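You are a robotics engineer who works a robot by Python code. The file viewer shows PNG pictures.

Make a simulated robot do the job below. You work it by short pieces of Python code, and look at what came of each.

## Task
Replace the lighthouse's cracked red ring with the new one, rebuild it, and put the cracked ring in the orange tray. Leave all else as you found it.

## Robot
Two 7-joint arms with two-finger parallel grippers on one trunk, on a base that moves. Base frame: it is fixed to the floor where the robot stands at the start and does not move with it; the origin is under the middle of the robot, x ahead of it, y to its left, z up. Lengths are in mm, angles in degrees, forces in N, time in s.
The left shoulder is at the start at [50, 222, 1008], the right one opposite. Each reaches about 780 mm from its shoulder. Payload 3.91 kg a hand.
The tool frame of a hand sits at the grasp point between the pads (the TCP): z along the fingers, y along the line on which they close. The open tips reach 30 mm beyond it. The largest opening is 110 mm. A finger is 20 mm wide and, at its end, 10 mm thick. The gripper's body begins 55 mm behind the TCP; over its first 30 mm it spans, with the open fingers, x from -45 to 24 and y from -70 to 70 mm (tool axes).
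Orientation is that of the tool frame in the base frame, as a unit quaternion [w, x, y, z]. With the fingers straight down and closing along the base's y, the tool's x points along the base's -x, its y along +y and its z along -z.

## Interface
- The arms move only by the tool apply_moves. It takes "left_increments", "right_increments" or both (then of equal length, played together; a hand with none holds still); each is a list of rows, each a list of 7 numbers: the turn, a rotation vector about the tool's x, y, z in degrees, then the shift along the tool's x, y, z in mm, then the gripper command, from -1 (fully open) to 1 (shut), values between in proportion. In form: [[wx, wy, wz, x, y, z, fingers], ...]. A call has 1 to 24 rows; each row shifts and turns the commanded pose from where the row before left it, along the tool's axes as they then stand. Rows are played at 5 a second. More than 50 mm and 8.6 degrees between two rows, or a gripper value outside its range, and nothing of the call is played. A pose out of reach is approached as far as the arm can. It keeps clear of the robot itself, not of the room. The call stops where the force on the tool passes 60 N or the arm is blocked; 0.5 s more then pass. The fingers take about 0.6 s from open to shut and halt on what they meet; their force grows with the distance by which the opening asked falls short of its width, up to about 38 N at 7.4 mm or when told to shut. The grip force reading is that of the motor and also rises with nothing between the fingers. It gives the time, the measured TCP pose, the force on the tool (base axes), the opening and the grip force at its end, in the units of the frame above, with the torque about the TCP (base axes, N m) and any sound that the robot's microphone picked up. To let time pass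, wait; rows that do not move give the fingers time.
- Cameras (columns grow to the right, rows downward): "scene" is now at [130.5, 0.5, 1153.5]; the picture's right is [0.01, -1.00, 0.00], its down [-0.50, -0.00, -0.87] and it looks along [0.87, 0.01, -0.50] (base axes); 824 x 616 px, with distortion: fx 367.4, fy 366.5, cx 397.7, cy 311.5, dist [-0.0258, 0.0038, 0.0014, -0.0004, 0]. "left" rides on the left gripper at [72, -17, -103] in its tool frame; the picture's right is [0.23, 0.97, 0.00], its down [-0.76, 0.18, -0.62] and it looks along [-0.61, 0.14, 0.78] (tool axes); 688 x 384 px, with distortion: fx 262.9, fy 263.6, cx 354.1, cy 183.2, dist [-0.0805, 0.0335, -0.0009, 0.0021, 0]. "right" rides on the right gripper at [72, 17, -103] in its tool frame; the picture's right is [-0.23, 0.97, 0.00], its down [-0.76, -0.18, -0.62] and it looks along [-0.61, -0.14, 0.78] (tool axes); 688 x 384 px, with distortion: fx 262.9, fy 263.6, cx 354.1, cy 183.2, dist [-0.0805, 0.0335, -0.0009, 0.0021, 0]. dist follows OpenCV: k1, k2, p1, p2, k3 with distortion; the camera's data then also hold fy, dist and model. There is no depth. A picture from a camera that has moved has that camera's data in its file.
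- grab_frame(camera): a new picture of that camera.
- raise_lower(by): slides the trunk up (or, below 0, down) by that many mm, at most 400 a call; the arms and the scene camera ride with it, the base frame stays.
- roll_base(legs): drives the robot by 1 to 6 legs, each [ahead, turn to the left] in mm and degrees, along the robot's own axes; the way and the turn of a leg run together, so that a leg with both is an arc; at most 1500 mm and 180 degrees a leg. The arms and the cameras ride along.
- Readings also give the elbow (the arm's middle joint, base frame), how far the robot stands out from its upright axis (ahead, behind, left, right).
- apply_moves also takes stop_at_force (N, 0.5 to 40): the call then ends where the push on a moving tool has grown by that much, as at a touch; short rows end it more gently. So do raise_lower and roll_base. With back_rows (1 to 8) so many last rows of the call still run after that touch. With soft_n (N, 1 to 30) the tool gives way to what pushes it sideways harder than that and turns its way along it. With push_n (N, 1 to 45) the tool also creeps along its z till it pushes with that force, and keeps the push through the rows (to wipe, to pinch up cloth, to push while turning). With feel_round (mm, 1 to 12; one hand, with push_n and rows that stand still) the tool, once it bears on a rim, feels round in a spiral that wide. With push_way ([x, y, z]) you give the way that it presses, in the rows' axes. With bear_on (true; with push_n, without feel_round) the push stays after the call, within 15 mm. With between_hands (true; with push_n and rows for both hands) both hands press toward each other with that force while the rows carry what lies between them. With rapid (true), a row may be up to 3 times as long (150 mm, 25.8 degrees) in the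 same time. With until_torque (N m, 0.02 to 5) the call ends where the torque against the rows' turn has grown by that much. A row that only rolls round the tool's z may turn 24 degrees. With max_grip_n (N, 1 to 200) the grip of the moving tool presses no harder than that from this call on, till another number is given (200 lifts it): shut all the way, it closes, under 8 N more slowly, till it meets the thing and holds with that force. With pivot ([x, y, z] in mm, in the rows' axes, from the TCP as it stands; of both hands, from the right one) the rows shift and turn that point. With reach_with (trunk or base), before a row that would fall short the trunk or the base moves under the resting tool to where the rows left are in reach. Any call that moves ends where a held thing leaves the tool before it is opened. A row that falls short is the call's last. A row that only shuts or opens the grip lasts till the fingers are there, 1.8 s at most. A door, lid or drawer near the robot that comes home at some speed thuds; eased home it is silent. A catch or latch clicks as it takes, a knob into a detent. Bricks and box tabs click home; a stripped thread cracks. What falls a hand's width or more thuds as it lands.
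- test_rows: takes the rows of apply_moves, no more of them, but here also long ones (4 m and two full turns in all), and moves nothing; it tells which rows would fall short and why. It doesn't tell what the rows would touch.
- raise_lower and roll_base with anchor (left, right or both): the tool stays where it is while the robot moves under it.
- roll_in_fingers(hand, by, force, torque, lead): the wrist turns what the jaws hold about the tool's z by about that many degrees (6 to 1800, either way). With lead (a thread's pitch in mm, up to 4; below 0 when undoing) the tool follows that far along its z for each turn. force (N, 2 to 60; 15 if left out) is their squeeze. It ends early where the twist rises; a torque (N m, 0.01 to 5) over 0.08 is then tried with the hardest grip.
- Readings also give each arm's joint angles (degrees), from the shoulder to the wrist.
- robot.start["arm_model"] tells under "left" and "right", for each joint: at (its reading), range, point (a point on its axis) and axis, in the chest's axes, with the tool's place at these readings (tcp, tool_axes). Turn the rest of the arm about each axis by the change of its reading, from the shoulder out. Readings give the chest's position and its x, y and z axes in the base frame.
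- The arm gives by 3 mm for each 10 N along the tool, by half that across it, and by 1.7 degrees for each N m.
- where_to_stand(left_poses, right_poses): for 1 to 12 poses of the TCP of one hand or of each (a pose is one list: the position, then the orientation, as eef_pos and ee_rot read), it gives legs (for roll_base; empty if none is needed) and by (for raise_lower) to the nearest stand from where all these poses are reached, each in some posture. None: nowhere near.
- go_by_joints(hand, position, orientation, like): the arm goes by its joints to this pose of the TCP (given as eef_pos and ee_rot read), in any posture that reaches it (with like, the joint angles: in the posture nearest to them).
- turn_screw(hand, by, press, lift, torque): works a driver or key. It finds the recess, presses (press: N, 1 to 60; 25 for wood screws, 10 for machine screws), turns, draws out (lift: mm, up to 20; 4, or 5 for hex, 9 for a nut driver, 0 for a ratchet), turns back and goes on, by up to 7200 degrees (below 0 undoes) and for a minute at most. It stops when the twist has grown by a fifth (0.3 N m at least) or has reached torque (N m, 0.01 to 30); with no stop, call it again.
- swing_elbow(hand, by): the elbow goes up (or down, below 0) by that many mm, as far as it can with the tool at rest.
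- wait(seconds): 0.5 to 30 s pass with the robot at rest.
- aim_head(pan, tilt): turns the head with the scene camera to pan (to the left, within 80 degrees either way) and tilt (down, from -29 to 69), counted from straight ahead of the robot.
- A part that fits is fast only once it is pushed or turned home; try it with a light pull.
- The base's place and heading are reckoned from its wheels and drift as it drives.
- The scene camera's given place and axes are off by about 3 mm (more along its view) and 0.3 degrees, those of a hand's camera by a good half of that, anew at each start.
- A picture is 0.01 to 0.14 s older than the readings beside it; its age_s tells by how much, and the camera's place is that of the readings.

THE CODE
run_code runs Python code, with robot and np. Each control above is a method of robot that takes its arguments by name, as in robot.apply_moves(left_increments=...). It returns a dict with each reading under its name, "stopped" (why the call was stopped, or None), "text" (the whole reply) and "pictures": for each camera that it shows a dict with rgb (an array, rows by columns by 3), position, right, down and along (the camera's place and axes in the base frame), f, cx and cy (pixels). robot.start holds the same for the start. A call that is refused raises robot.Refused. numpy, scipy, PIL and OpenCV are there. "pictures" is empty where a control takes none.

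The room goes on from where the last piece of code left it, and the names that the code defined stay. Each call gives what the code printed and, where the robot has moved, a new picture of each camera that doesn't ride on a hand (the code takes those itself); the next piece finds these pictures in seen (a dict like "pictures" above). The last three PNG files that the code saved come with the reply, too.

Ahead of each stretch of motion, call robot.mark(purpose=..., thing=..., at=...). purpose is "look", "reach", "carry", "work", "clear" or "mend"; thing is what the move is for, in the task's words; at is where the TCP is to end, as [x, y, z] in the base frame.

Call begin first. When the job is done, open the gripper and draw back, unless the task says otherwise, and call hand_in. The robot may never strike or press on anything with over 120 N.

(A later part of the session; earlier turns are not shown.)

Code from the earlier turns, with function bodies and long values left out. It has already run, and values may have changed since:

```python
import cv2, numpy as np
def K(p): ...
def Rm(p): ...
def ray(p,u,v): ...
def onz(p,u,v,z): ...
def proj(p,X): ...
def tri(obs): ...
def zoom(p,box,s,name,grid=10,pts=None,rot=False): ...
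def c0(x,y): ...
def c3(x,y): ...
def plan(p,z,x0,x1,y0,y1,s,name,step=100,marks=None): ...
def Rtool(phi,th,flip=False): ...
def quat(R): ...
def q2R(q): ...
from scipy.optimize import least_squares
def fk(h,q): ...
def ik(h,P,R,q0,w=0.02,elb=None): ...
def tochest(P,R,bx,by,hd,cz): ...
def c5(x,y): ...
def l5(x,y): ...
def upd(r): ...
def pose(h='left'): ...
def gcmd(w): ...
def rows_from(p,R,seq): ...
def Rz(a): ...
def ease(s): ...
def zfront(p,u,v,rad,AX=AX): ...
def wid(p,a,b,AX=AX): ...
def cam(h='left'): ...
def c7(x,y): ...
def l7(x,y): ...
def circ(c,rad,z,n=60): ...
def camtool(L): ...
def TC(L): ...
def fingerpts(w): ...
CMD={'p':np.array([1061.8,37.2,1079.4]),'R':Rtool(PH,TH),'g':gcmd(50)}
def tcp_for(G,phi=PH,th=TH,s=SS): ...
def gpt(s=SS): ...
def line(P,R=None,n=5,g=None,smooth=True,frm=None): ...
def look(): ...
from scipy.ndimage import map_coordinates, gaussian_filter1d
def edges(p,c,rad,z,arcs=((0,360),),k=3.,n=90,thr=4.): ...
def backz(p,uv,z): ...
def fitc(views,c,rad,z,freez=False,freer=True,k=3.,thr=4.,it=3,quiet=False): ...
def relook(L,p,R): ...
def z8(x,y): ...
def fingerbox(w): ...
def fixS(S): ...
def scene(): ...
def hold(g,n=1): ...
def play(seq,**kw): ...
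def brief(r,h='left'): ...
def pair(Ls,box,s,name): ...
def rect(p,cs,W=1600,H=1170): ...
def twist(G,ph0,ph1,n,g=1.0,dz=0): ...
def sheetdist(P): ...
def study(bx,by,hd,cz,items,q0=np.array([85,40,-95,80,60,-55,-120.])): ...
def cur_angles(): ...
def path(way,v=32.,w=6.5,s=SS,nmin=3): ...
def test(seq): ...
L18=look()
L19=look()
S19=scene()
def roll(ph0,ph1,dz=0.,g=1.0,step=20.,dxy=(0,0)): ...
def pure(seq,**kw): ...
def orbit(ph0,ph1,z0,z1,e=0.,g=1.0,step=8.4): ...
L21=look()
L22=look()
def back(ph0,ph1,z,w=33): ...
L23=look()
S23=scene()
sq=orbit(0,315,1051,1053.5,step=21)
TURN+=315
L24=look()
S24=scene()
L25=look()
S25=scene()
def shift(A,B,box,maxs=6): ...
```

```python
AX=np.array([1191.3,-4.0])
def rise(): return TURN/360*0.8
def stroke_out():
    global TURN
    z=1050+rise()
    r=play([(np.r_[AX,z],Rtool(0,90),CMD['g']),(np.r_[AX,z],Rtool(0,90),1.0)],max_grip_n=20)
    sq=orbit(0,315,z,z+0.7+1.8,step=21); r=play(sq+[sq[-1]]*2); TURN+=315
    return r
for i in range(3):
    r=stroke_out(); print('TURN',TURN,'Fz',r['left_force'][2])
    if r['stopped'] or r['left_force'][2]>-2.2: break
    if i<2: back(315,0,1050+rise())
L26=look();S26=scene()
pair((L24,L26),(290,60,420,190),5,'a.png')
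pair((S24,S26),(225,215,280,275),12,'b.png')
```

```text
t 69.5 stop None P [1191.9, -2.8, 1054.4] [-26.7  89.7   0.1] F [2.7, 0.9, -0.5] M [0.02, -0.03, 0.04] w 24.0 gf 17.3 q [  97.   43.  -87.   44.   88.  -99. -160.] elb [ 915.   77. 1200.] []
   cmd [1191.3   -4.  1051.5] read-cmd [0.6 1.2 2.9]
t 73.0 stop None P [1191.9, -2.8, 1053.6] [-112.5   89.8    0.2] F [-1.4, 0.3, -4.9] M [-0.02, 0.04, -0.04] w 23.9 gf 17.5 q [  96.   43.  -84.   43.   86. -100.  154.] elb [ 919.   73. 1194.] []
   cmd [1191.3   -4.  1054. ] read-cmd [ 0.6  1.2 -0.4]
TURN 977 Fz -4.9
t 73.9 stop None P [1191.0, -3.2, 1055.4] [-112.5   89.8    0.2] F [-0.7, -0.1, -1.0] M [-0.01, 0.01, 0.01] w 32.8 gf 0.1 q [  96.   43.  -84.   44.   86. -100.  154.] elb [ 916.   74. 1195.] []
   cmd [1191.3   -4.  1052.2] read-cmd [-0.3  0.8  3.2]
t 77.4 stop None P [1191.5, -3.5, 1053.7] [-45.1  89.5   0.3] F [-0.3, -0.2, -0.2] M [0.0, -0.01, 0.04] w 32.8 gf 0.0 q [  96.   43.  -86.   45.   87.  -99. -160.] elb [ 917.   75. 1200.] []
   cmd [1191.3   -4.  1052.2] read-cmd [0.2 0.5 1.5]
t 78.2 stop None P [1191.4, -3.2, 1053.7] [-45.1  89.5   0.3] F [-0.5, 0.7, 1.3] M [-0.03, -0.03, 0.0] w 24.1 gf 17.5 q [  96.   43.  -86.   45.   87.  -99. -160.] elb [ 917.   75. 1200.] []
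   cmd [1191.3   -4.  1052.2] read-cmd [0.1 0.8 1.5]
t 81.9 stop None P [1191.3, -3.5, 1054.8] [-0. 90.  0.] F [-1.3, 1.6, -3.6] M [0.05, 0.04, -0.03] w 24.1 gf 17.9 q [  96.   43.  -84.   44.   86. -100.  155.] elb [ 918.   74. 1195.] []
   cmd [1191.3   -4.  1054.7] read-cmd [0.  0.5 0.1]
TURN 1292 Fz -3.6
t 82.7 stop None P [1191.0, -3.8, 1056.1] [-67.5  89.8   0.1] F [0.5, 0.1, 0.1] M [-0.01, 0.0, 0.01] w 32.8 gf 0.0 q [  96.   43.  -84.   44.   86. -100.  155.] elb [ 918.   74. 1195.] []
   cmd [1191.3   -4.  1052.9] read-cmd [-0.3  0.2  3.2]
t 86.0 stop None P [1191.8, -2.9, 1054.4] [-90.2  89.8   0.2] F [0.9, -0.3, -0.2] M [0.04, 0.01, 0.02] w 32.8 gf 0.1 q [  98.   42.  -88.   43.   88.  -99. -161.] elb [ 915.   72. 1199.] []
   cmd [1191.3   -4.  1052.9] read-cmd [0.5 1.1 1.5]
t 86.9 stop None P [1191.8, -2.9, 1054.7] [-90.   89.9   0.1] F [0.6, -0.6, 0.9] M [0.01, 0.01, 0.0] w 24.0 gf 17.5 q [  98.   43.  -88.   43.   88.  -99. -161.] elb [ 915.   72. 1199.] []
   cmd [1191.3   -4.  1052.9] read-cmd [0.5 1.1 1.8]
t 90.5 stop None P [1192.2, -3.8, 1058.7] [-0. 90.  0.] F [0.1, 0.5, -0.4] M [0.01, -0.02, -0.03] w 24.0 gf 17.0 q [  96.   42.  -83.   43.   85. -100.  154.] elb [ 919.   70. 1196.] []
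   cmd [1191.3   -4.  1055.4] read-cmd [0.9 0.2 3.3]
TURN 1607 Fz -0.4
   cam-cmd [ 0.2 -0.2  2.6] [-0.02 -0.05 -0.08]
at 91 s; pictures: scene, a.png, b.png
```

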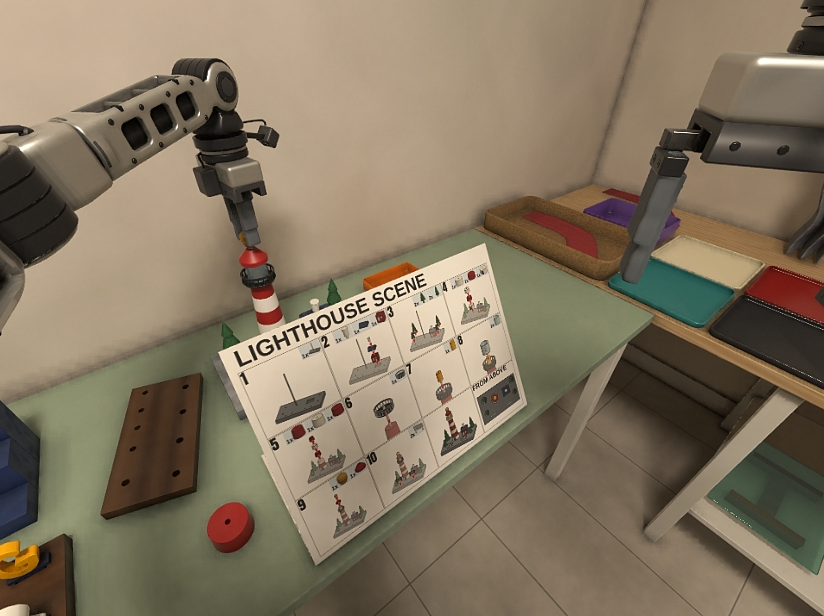

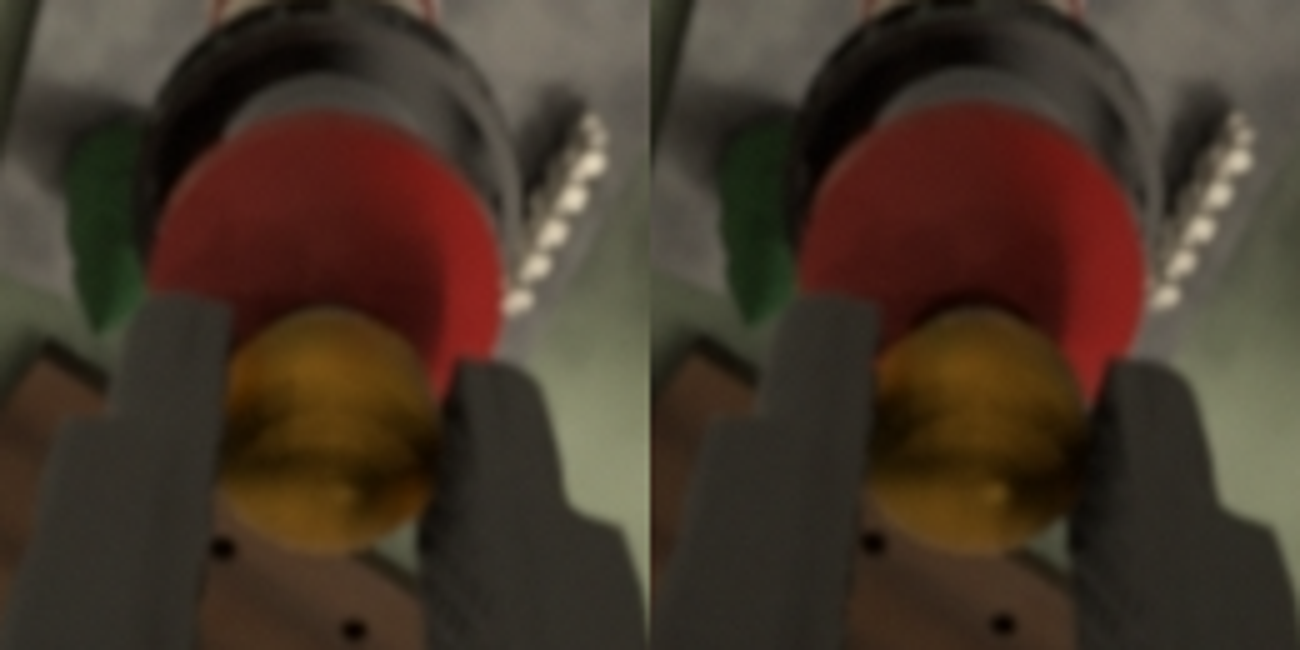

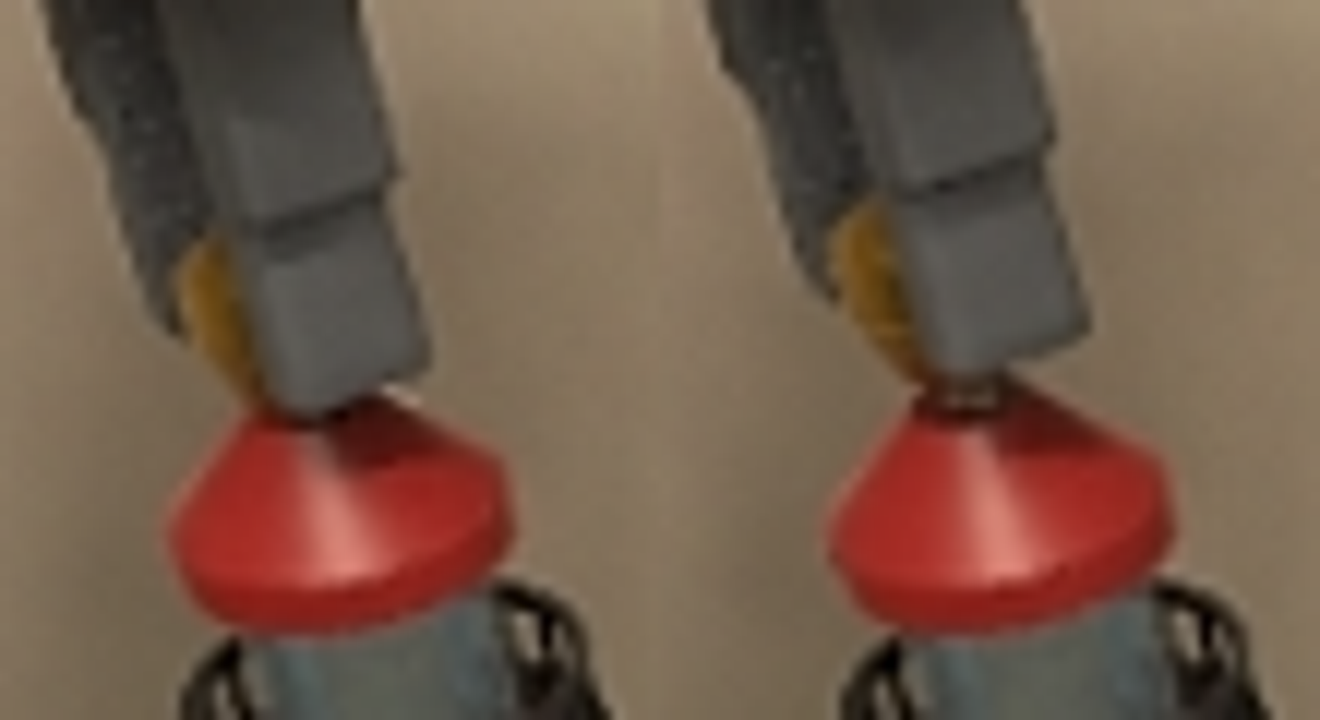

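```python
robot.mark(purpose='carry',thing='gold knob, to the wooden board',at=[1191.3,-4,1080])
KNOB_FREE=dict(p=CMD['p'].copy(),L=L26)
r=play(line(CMD['p']+[0,0,26],n=5),stop_at_force=3)
L27=look();S27=scene()
zoom(L27,(290,30,420,190),7,'a.png')
zoom(S27,(215,195,285,295),10,'b.png')
plan(L18,780,750,1350,-150,450,2,'c.png',50)
```

```text
t 92.2 stop None P [1192.5, -4.5, 1083.8] [-67.6  89.8   0.1] F [-0.1, 0.0, -0.2] M [-0.03, 0.02, 0.01] w 24.0 gf 17.6 q [  99.   41.  -83.   41.   84. -103.  153.] elb [ 919.   65. 1214.] []
   cmd [1191.3   -4.  1081.4] read-cmd [ 1.2 -0.5  2.4]
   cam-cmd [-0.2  1.2  3.6] [ 0.02 -0.12 -0.16]
at 92 s; pictures: scene, a.png, b.png, c.png
```

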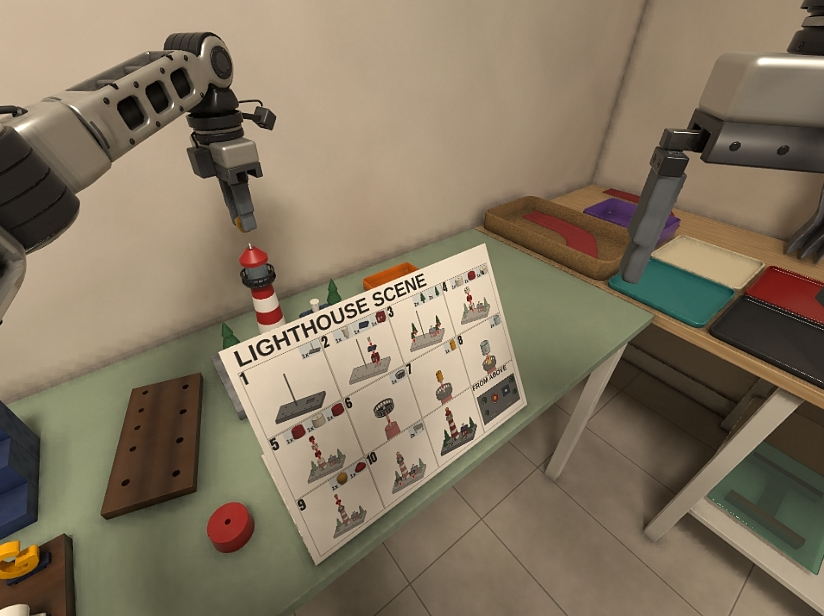

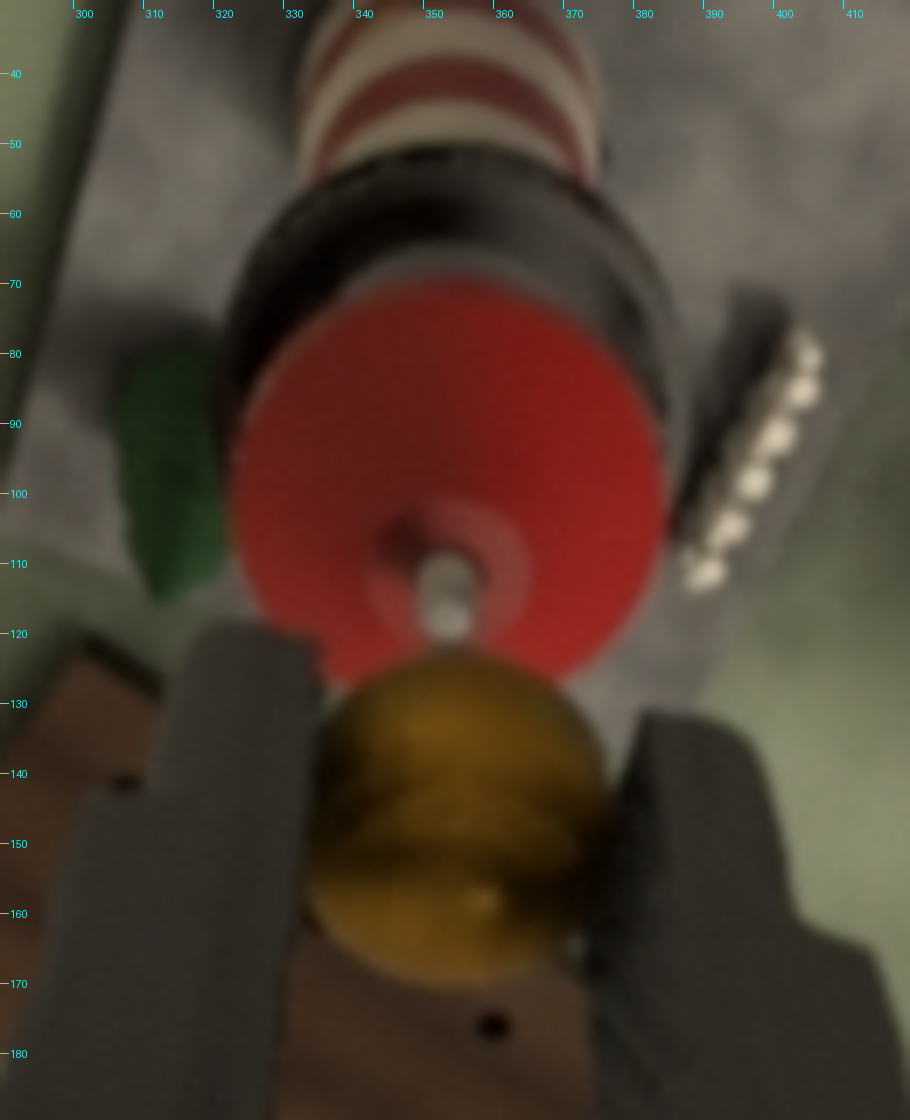

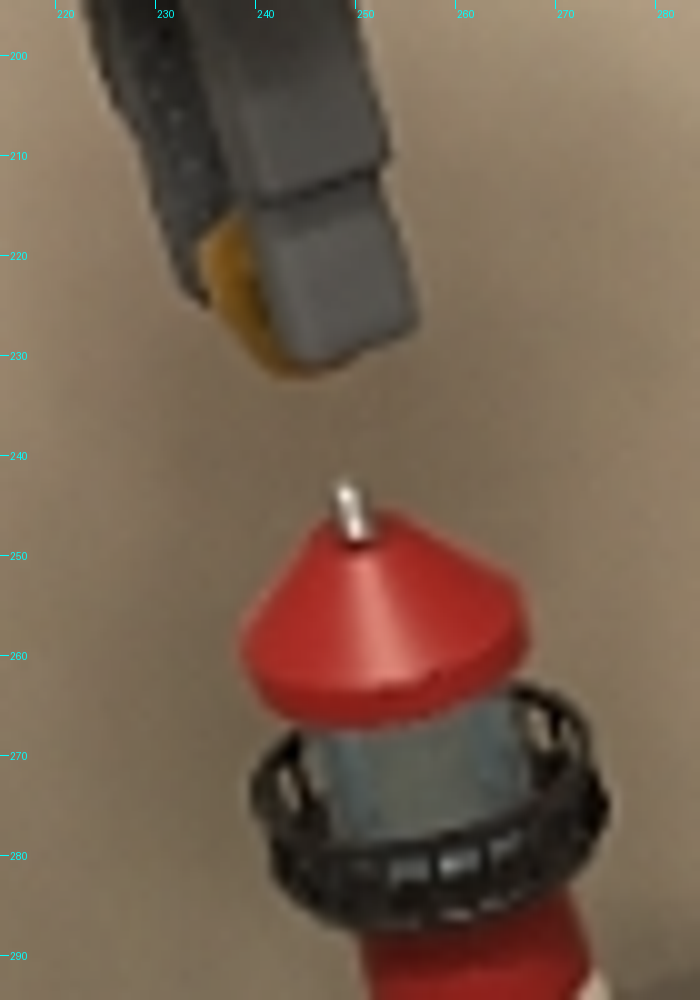

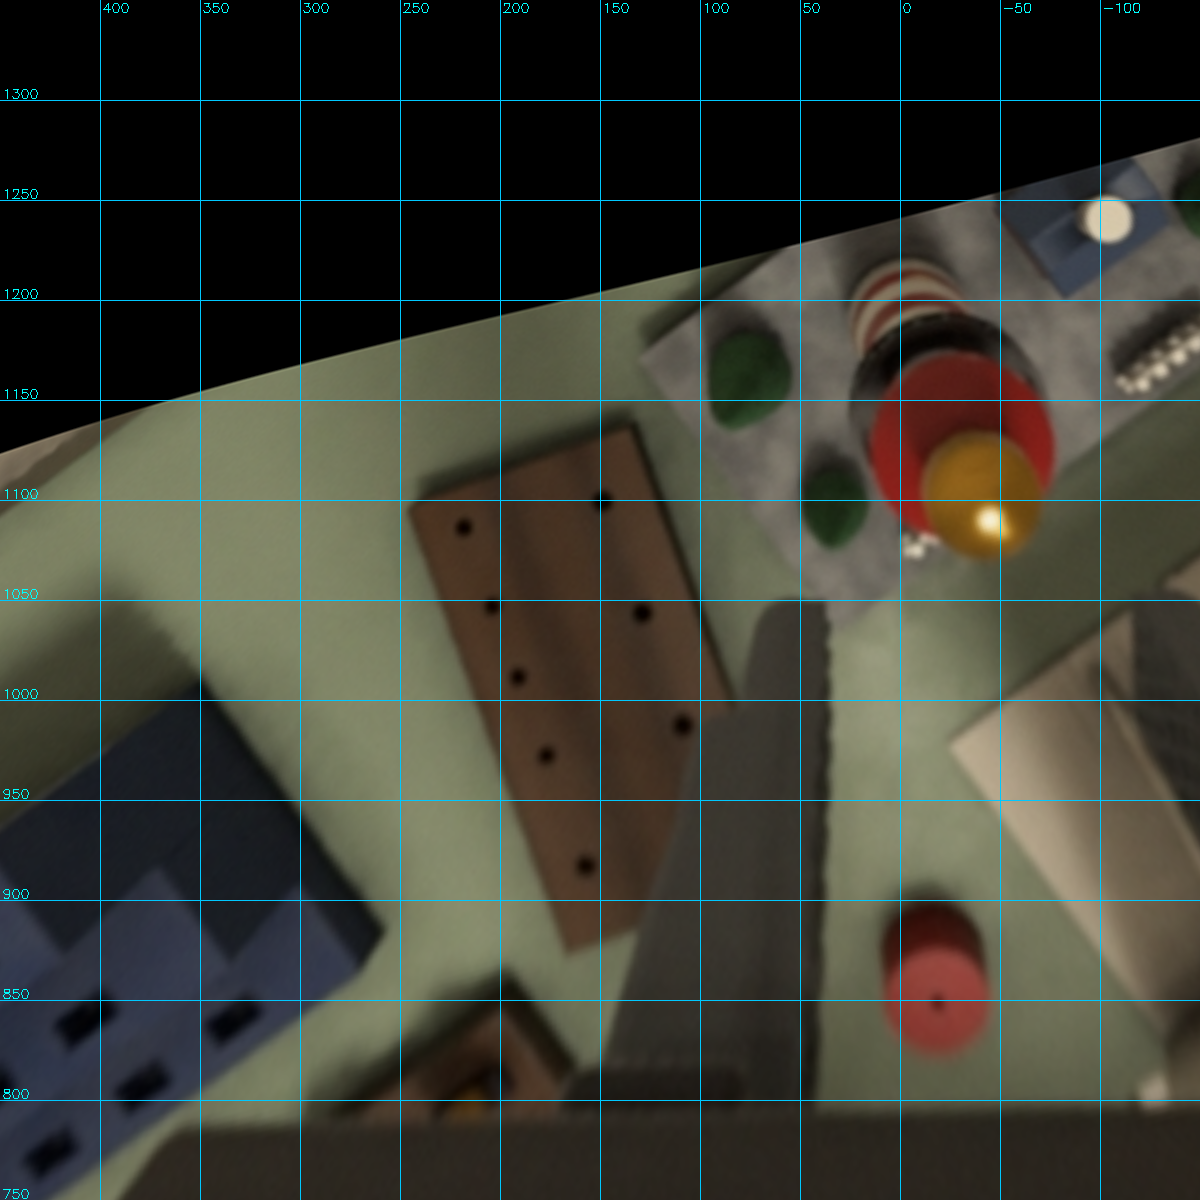

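```python
BD=np.array([0.945,0.327]);BLt=np.array([-0.327,0.945]);B0=np.array([1117,190.])
def slot(u,lat=0): return B0-u*BD+lat*BLt
def cur_angles():
    R=CMD['R'];y=R[:,1]; ph=np.degrees(np.arctan2(y[0],-y[1]))
    ref=CMD.get('ph',0); ph+=360*np.round((ref-ph)/360)
    h=np.array([np.cos(np.radians(ph)),np.sin(np.radians(ph)),0]); th=np.degrees(np.arctan2(-R[2,2],R[:,2]@h))
    return ph,th
CMD['ph']=300
SL={'knob':slot(18,100),'glass':slot(68,100),'lamp':slot(114,100),'roof':slot(26),'gallery':slot(101),'red3':slot(160),'white2':slot(213)}
print(SL)
k=SL['knob']
robot.mark(purpose='carry',thing='gold knob, to the table beside the board',at=[float(k[0]),float(k[1]),797])
sq=path([([1135,130,1020],303,90,None),([k[0]+4,k[1]-14,890],291,90,None),([*k,795],289,90,None)])
test(sq)
r=play(sq)
L28=look();S28=scene()
zoom(L28,(0,0,688,384),2,'a.png',50,pts=np.concatenate([proj(L28,circ(SL[n],rr,z)) for n,rr,z in (('knob',13,763),('glass',16.5,763),('lamp',8,763),('roof',23,779),('gallery',28,779),('red3',20,779),('white2',22,779))]))
```

```text
{'knob': array([1067.29 ,  278.614]), 'glass': array([1020.04 ,  262.264]), 'lamp': array([976.57 , 247.222]), 'roof': array([1092.43 ,  181.498]), 'gallery': array([1021.555,  156.973]), 'red3': array([965.8 , 137.68]), 'white2': array([915.715, 120.349])}
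17 rows: every row is in reach
t 96.2 stop None P [1068.2, 279.0, 816.9] [-54.1  89.6  -0.1] F [-0.4, -0.2, -1.8] M [-0.01, -0.02, -0.01] w 24.0 gf 18.0 q [ 65.  74. -94.  46. 106. -65.  96.] elb [ 816.  205. 1126.] []
   cmd [1067.3  278.6  815. ] read-cmd [0.9 0.4 1.9]
   cam-cmd [0.9 0.2 4.6] [-0.16 -0.32 -0.13]
at 96 s; pictures: scene, a.png
```

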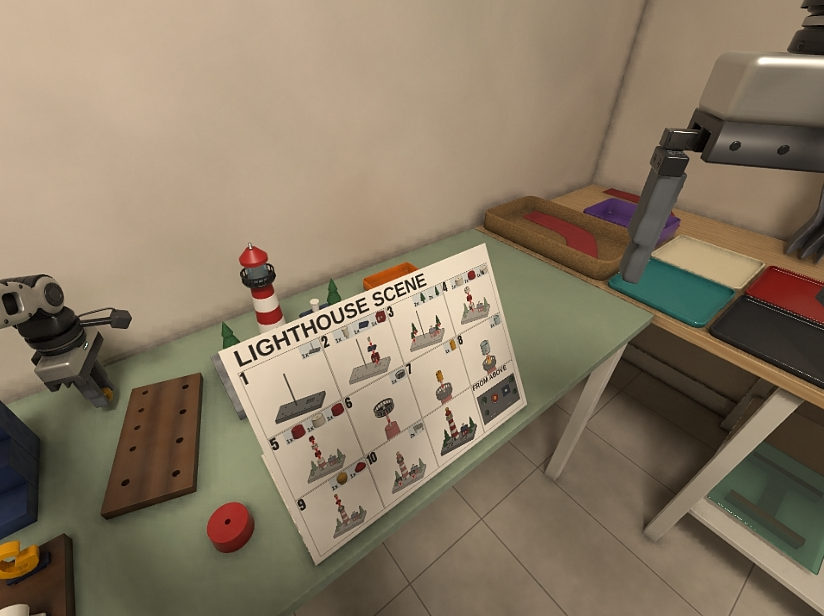

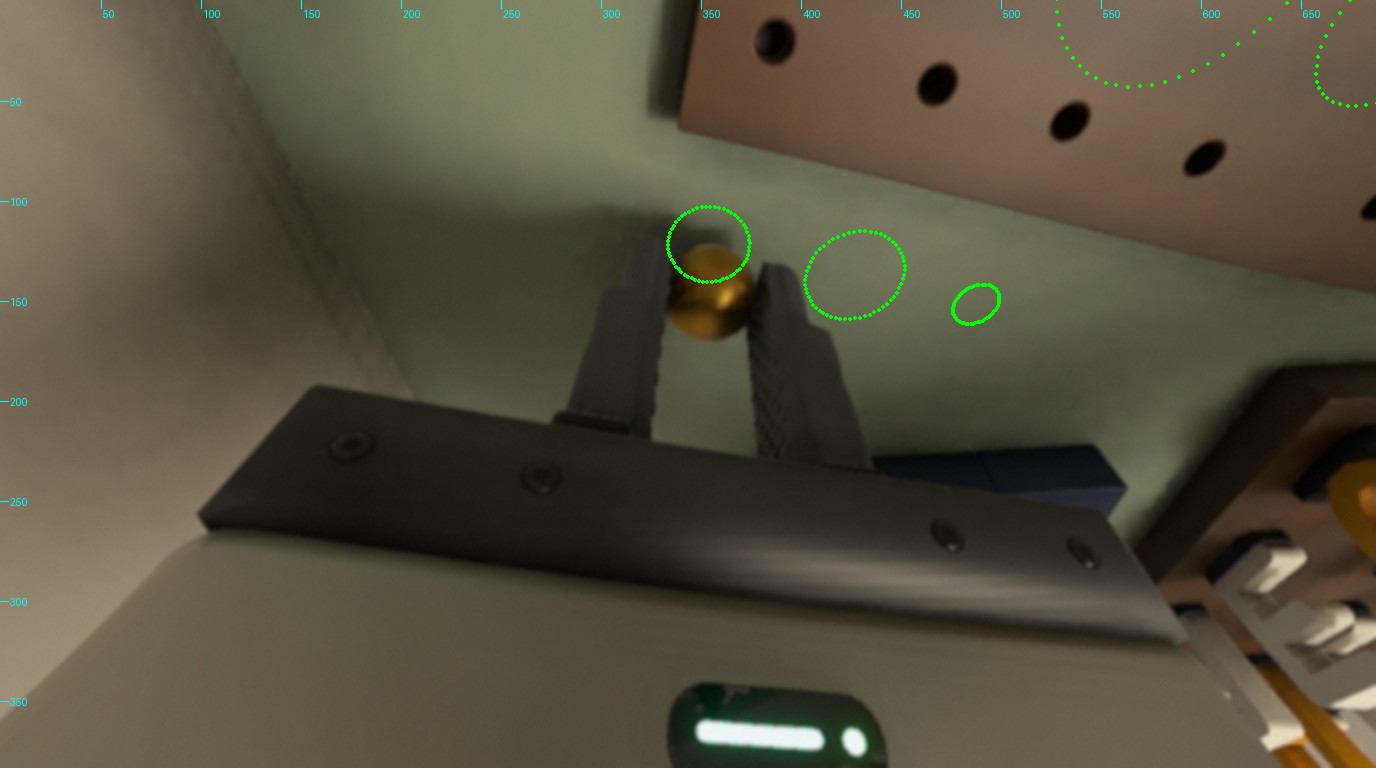

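```python
def down(dist,step=2.,f=2.,fast=0.):
    sq=[]
    p=CMD['p'].copy()
    if fast>0: sq+=line(p-[0,0,fast],n=max(1,int(np.ceil(fast/5))),smooth=False); p=p-[0,0,fast]
    n=int(np.ceil(dist/step)); sq+=[(p-[0,0,dist*i/n],CMD['R'],CMD['g']) for i in range(1,n+1)]
    return play(sq,stop_at_force=f)
r=down(18,fast=10,f=2.5)
print(CMD['p'])
L29=look();S29=scene()
pair((L28,L29),(290,80,420,200),5,'a.png')
zoom(S29,(50,340,170,440),8,'b.png')
```

```text
t 98.5 stop stopped in row 9 (left hand): the force on the tool changed by as much as was asked; the commanded pose now lies on the row's line, as far along as the tool got P [1068.1, 278.4, 797.5] [-54.1  89.6  -0.1] F [-0.1, 0.8, -0.3] M [-0.01, 0.01, 0.01] w 24.0 gf 17.5 q [ 61.  71. -94.  42. 108. -63.  94.] elb [ 821.  194. 1111.] []
   STOPPED cmd [1067.3  278.6  797.4]
[1067.29        278.614       797.43386721]
   cam-cmd [ 2.2  0.2 -0.1] [-0.18 -0.34 -0.1 ]
at 99 s; pictures: scene, a.png, b.png
```

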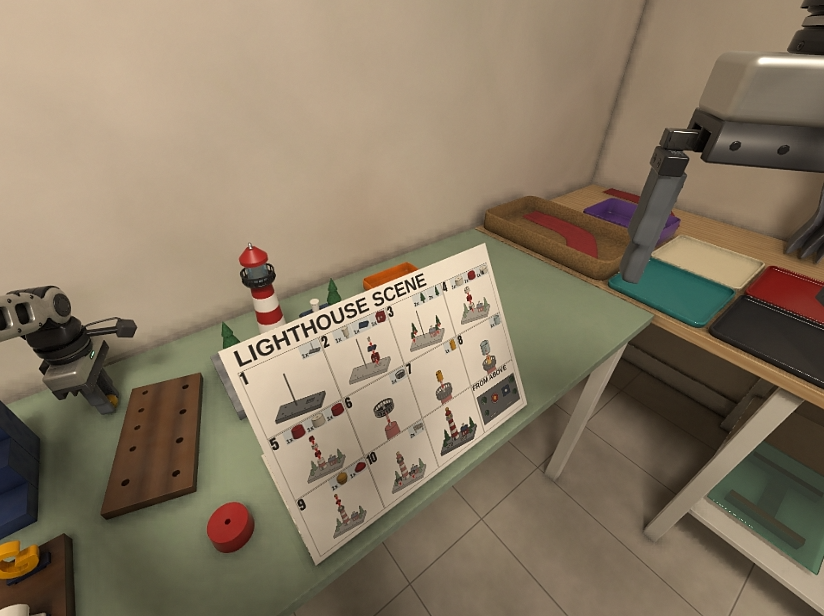

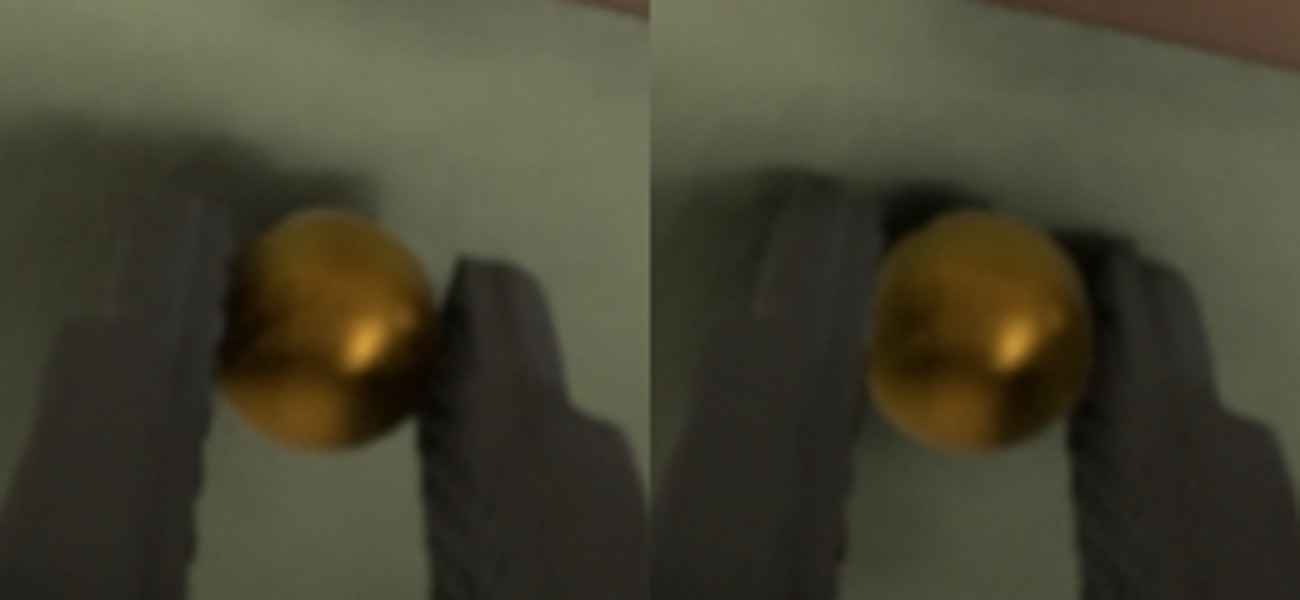

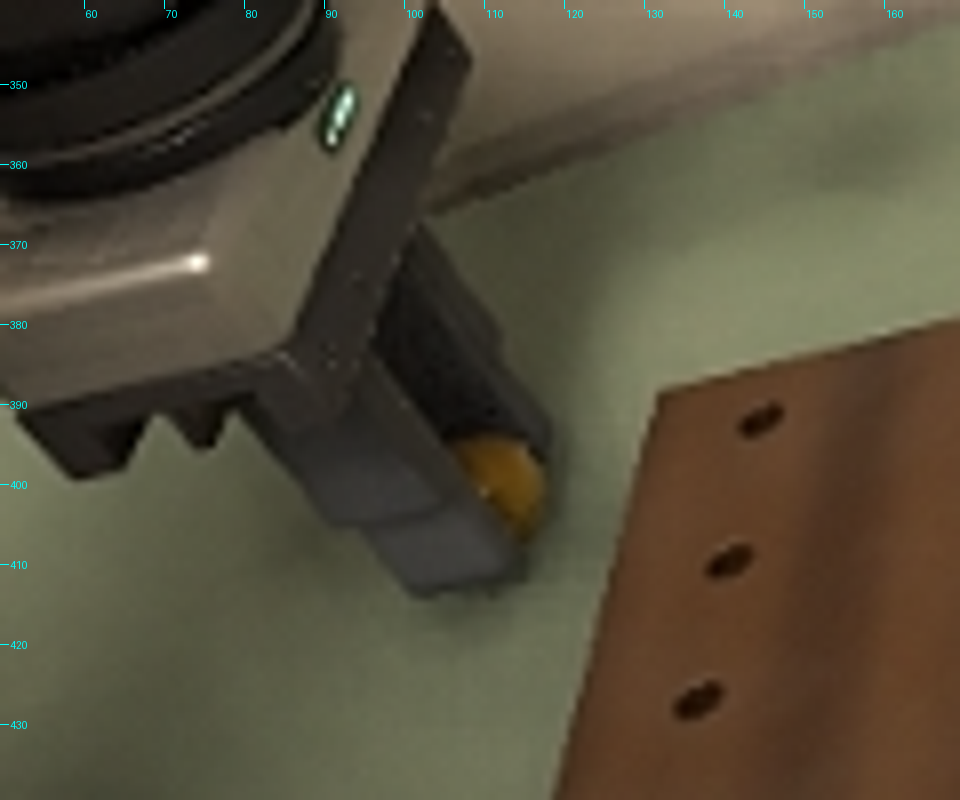

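```python
REC={}
REC['knob']=dict(put=CMD['p'].copy(),ph=289,Lput=L29)
robot.mark(purpose='clear',thing='gold knob',at=[1067,279,840])
r=play(hold(gcmd(38)))
REC['knob']['Lopen']=look()
robot.mark(purpose='reach',thing='red roof of the lighthouse',at=[1191.3,-4,1065])
sq=path([([*k,835],289,90,None),([1110,190,1010],291,90,gcmd(50)),([1175,25,1060],294,90,gcmd(62)),([*AX,1045],294,90,None)])
test(sq)
r=play(sq)
L30=look();S30=scene()
xr,Er=fitc([(L30,((0,360),))],AX,23,998)
zoom(L30,(290,10,420,180),7,'a.png',pts=Er[0])
zoom(S30,(50,195,300,440),5,'b.png',20)
```

```text
t 99.1 stop None P [1068.1, 278.4, 797.4] [-54.1  89.6  -0.1] F [0.7, 0.0, 0.2] M [0.03, 0.0, -0.03] w 38.0 gf 0.1 q [ 61.  71. -94.  42. 108. -63.  94.] elb [ 821.  194. 1111.] []
   cmd [1067.3  278.6  797.4] read-cmd [ 0.8 -0.2 -0. ]
   cam-cmd [ 2.2  0.2 -0.1] [-0.18 -0.34 -0.11]
19 rows: every row is in reach
t 103.4 stop None P [1190.1, -3.6, 1066.2] [147.   89.8   0.1] F [0.4, 0.3, -0.8] M [0.0, 0.03, -0.02] w 61.9 gf 0.0 q [  96.   42.  -80.   43.   82. -103.  133.] elb [ 918.   71. 1197.] []
   cmd [1191.3   -4.  1065. ] read-cmd [-1.2  0.4  1.2]
   cam-cmd [-1.6 -0.4  0.6] [ 0.21  0.03 -0.01]
fit x,y,r,z [1192.82   -3.64   23.84  998.  ] n 89 med 0.24
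at 103 s; pictures: scene, a.png, b.png
```

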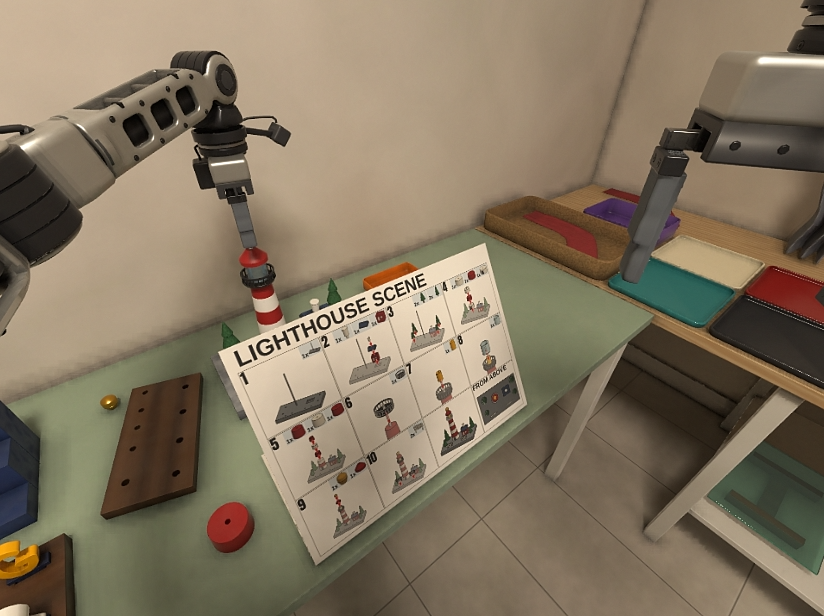

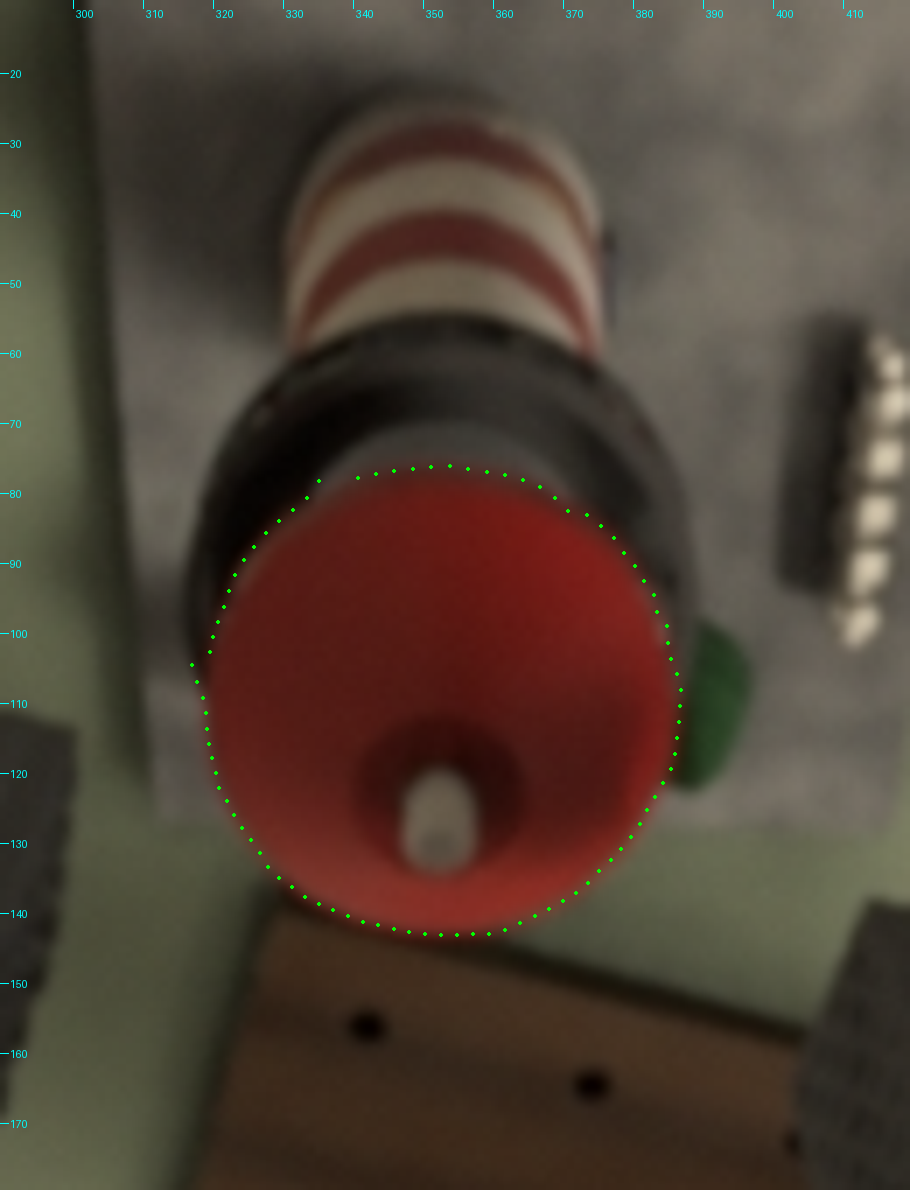

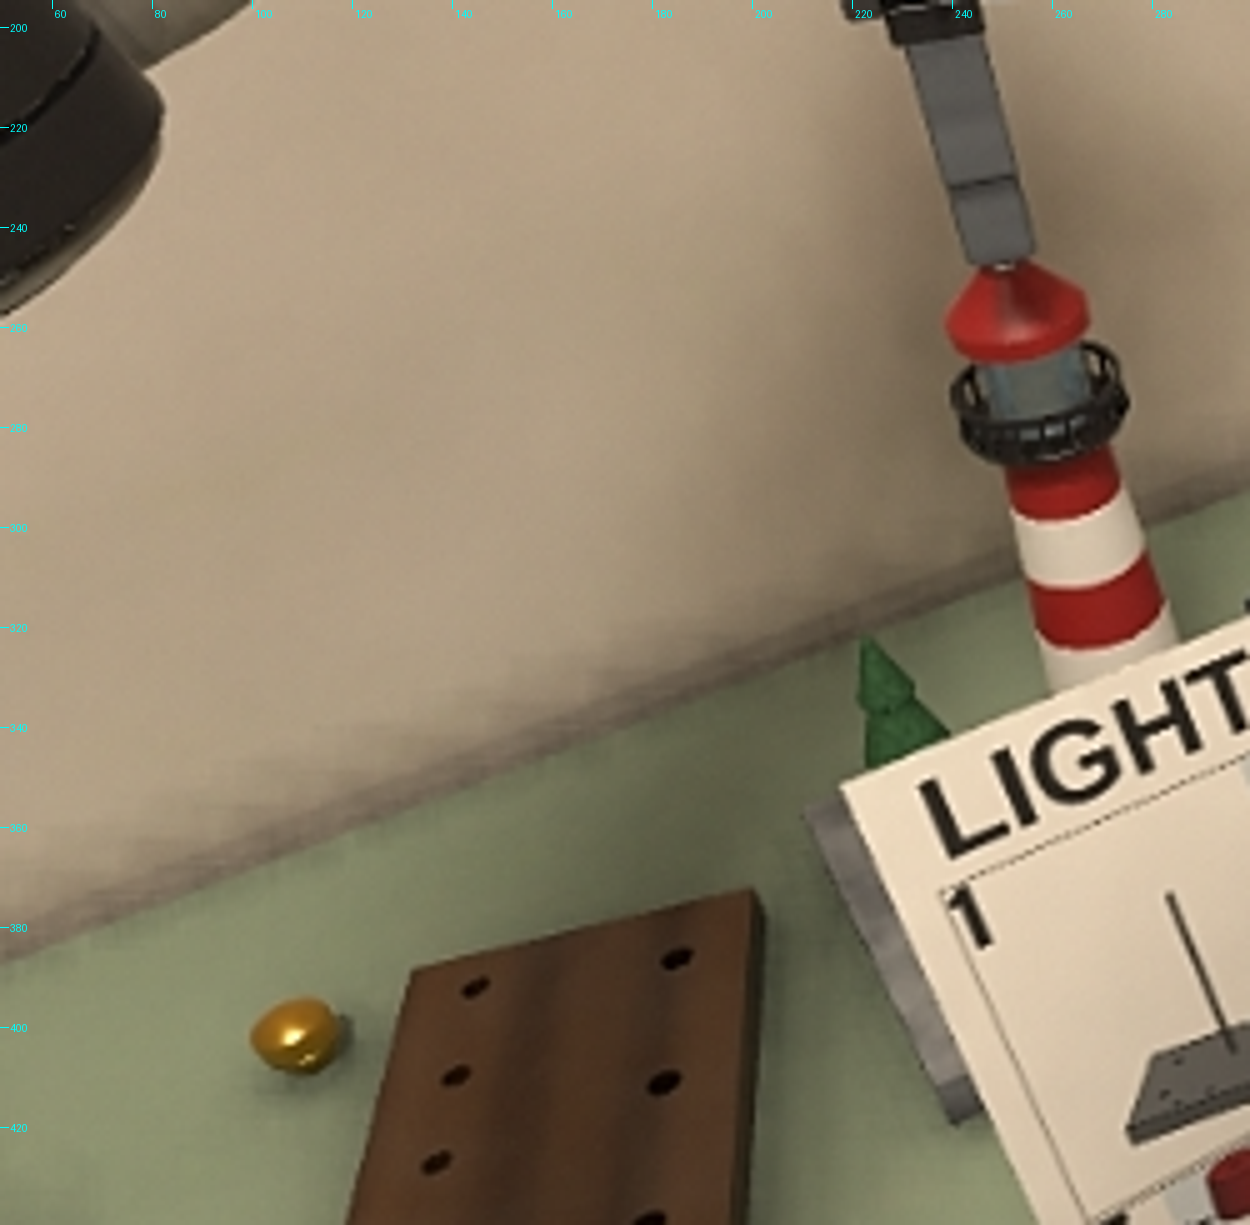

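```python
kk=SL['knob']+[1.5,0]
zoom(S30,(90,385,130,420),20,'a.png',5,pts=np.concatenate([proj(S30,circ(kk,a,z,24)) for a,z in ((8,762),(12.8,779),(4,787))]))
pair((REC['knob']['Lput'],REC['knob']['Lopen']),(290,80,420,200),5,'b.png')
M2=[(8.5,1016),(23,998),(23,991),(28,970),(28,953),(20.5,925),(22.4,897),(24.3,869),(2.5,1027)]
zoom(S27,(225,230,295,335),11,'c.png',5,pts=np.concatenate([proj(S27,circ([1192,-3.3],a,z,30)) for a,z in M2]))
```

```text
at 103 s; pictures: a.png, b.png, c.png
```

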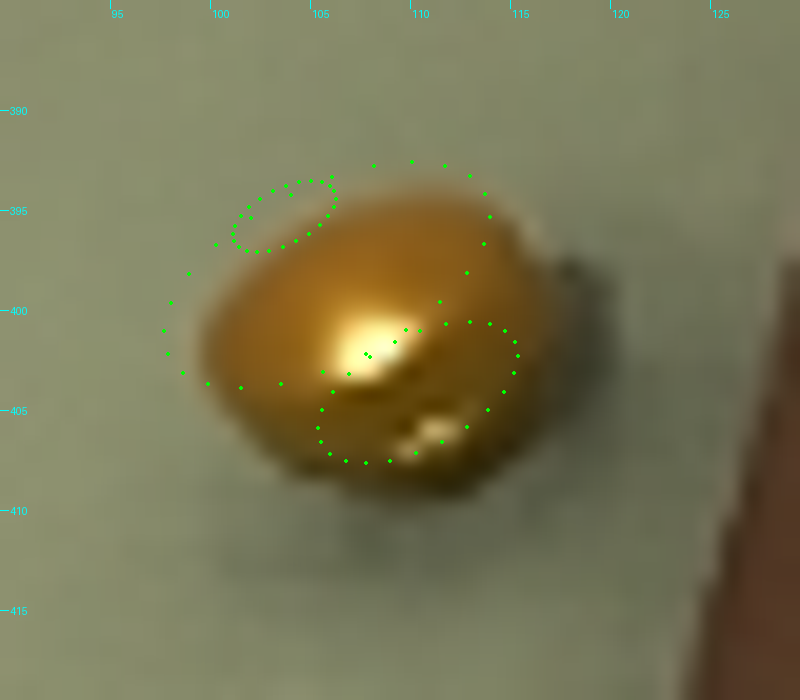

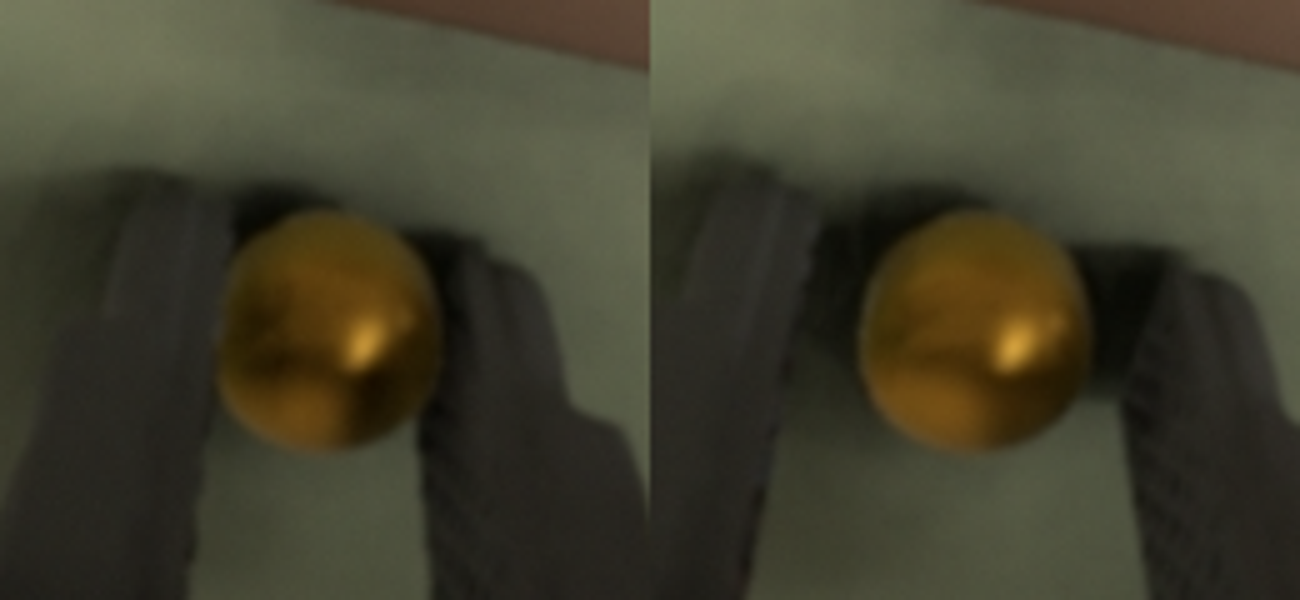

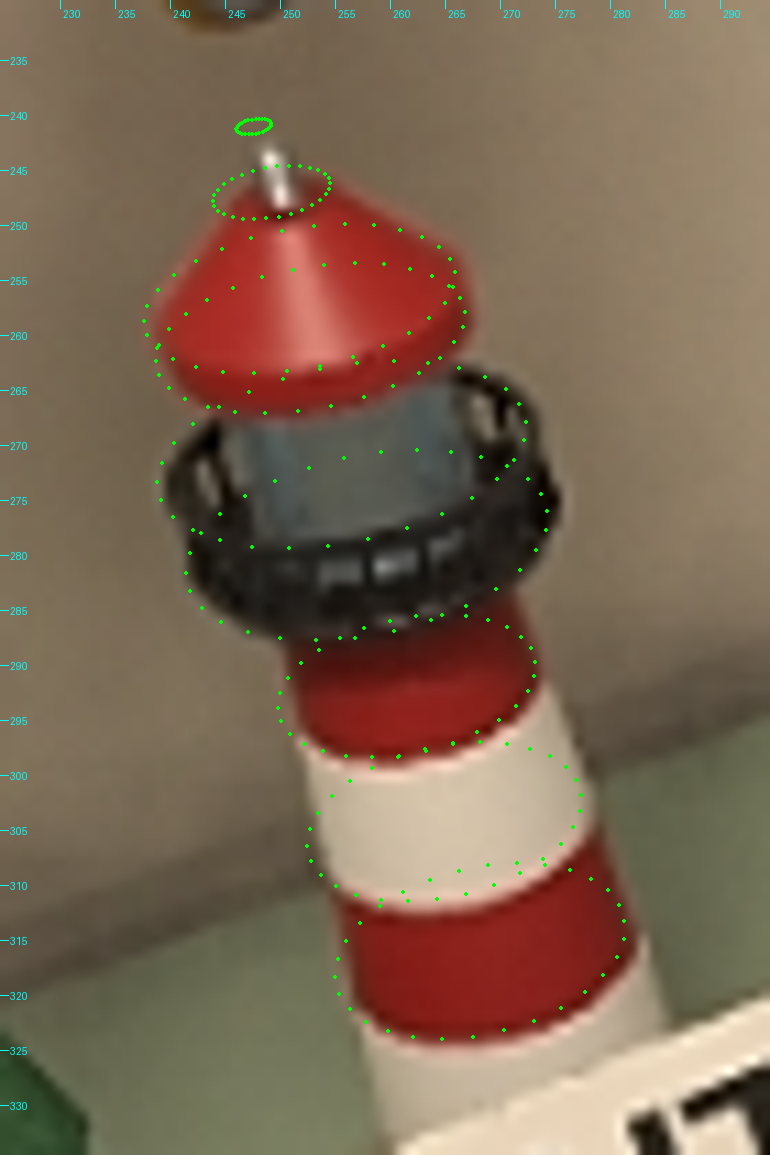

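```python
def toolerr(c):
    d=np.r_[np.array(c[:2])-gpt()[:2],0]; ph=np.radians(cur_angles()[0])
    e=np.array([d[0]*np.cos(ph)+d[1]*np.sin(ph), d@CMD['R'][:,1]]); print('   err fwd,lat',e.round(2),'xy',d[:2].round(2)); return e
r=play(line(np.array([1192.3,-3.7,1019.5]),n=5,g=gcmd(58)))
L31=look();S31=scene()
xr,Er=fitc([(L31,((0,360),))],AX,23,997); toolerr(xr)
zoom(L31,(280,60,430,220),7,'a.png',pts=np.concatenate([Er[0],proj(L31,CMD['p']+fingerpts(58)@CMD['R'].T)]))
zoom(S31,(225,225,295,305),11,'b.png',5,pts=proj(S31,CMD['p']+fingerbox(58)@CMD['R'].T))
```

```text
t 105.2 stop None P [1192.7, -2.9, 1019.3] [-59.6  89.7  -0. ] F [-0.7, 0.2, 0.0] M [0.02, 0.01, -0.02] w 58.0 gf 0.1 q [ 91.  44. -83.  46.  85. -96. 134.] elb [ 916.   78. 1178.] []
   cmd [1192.3   -3.7 1019.5] read-cmd [ 0.4  0.8 -0.2]
   cam-cmd [-0.5 -0.5 -0.2] [-0.02 -0.35  0.04]
fit x,y,r,z [1192.51   -4.21   23.44  997.  ] n 82 med 0.27
   err fwd,lat [0.55 0.02] xy [ 0.21 -0.51]
at 105 s; pictures: scene, a.png, b.png
```

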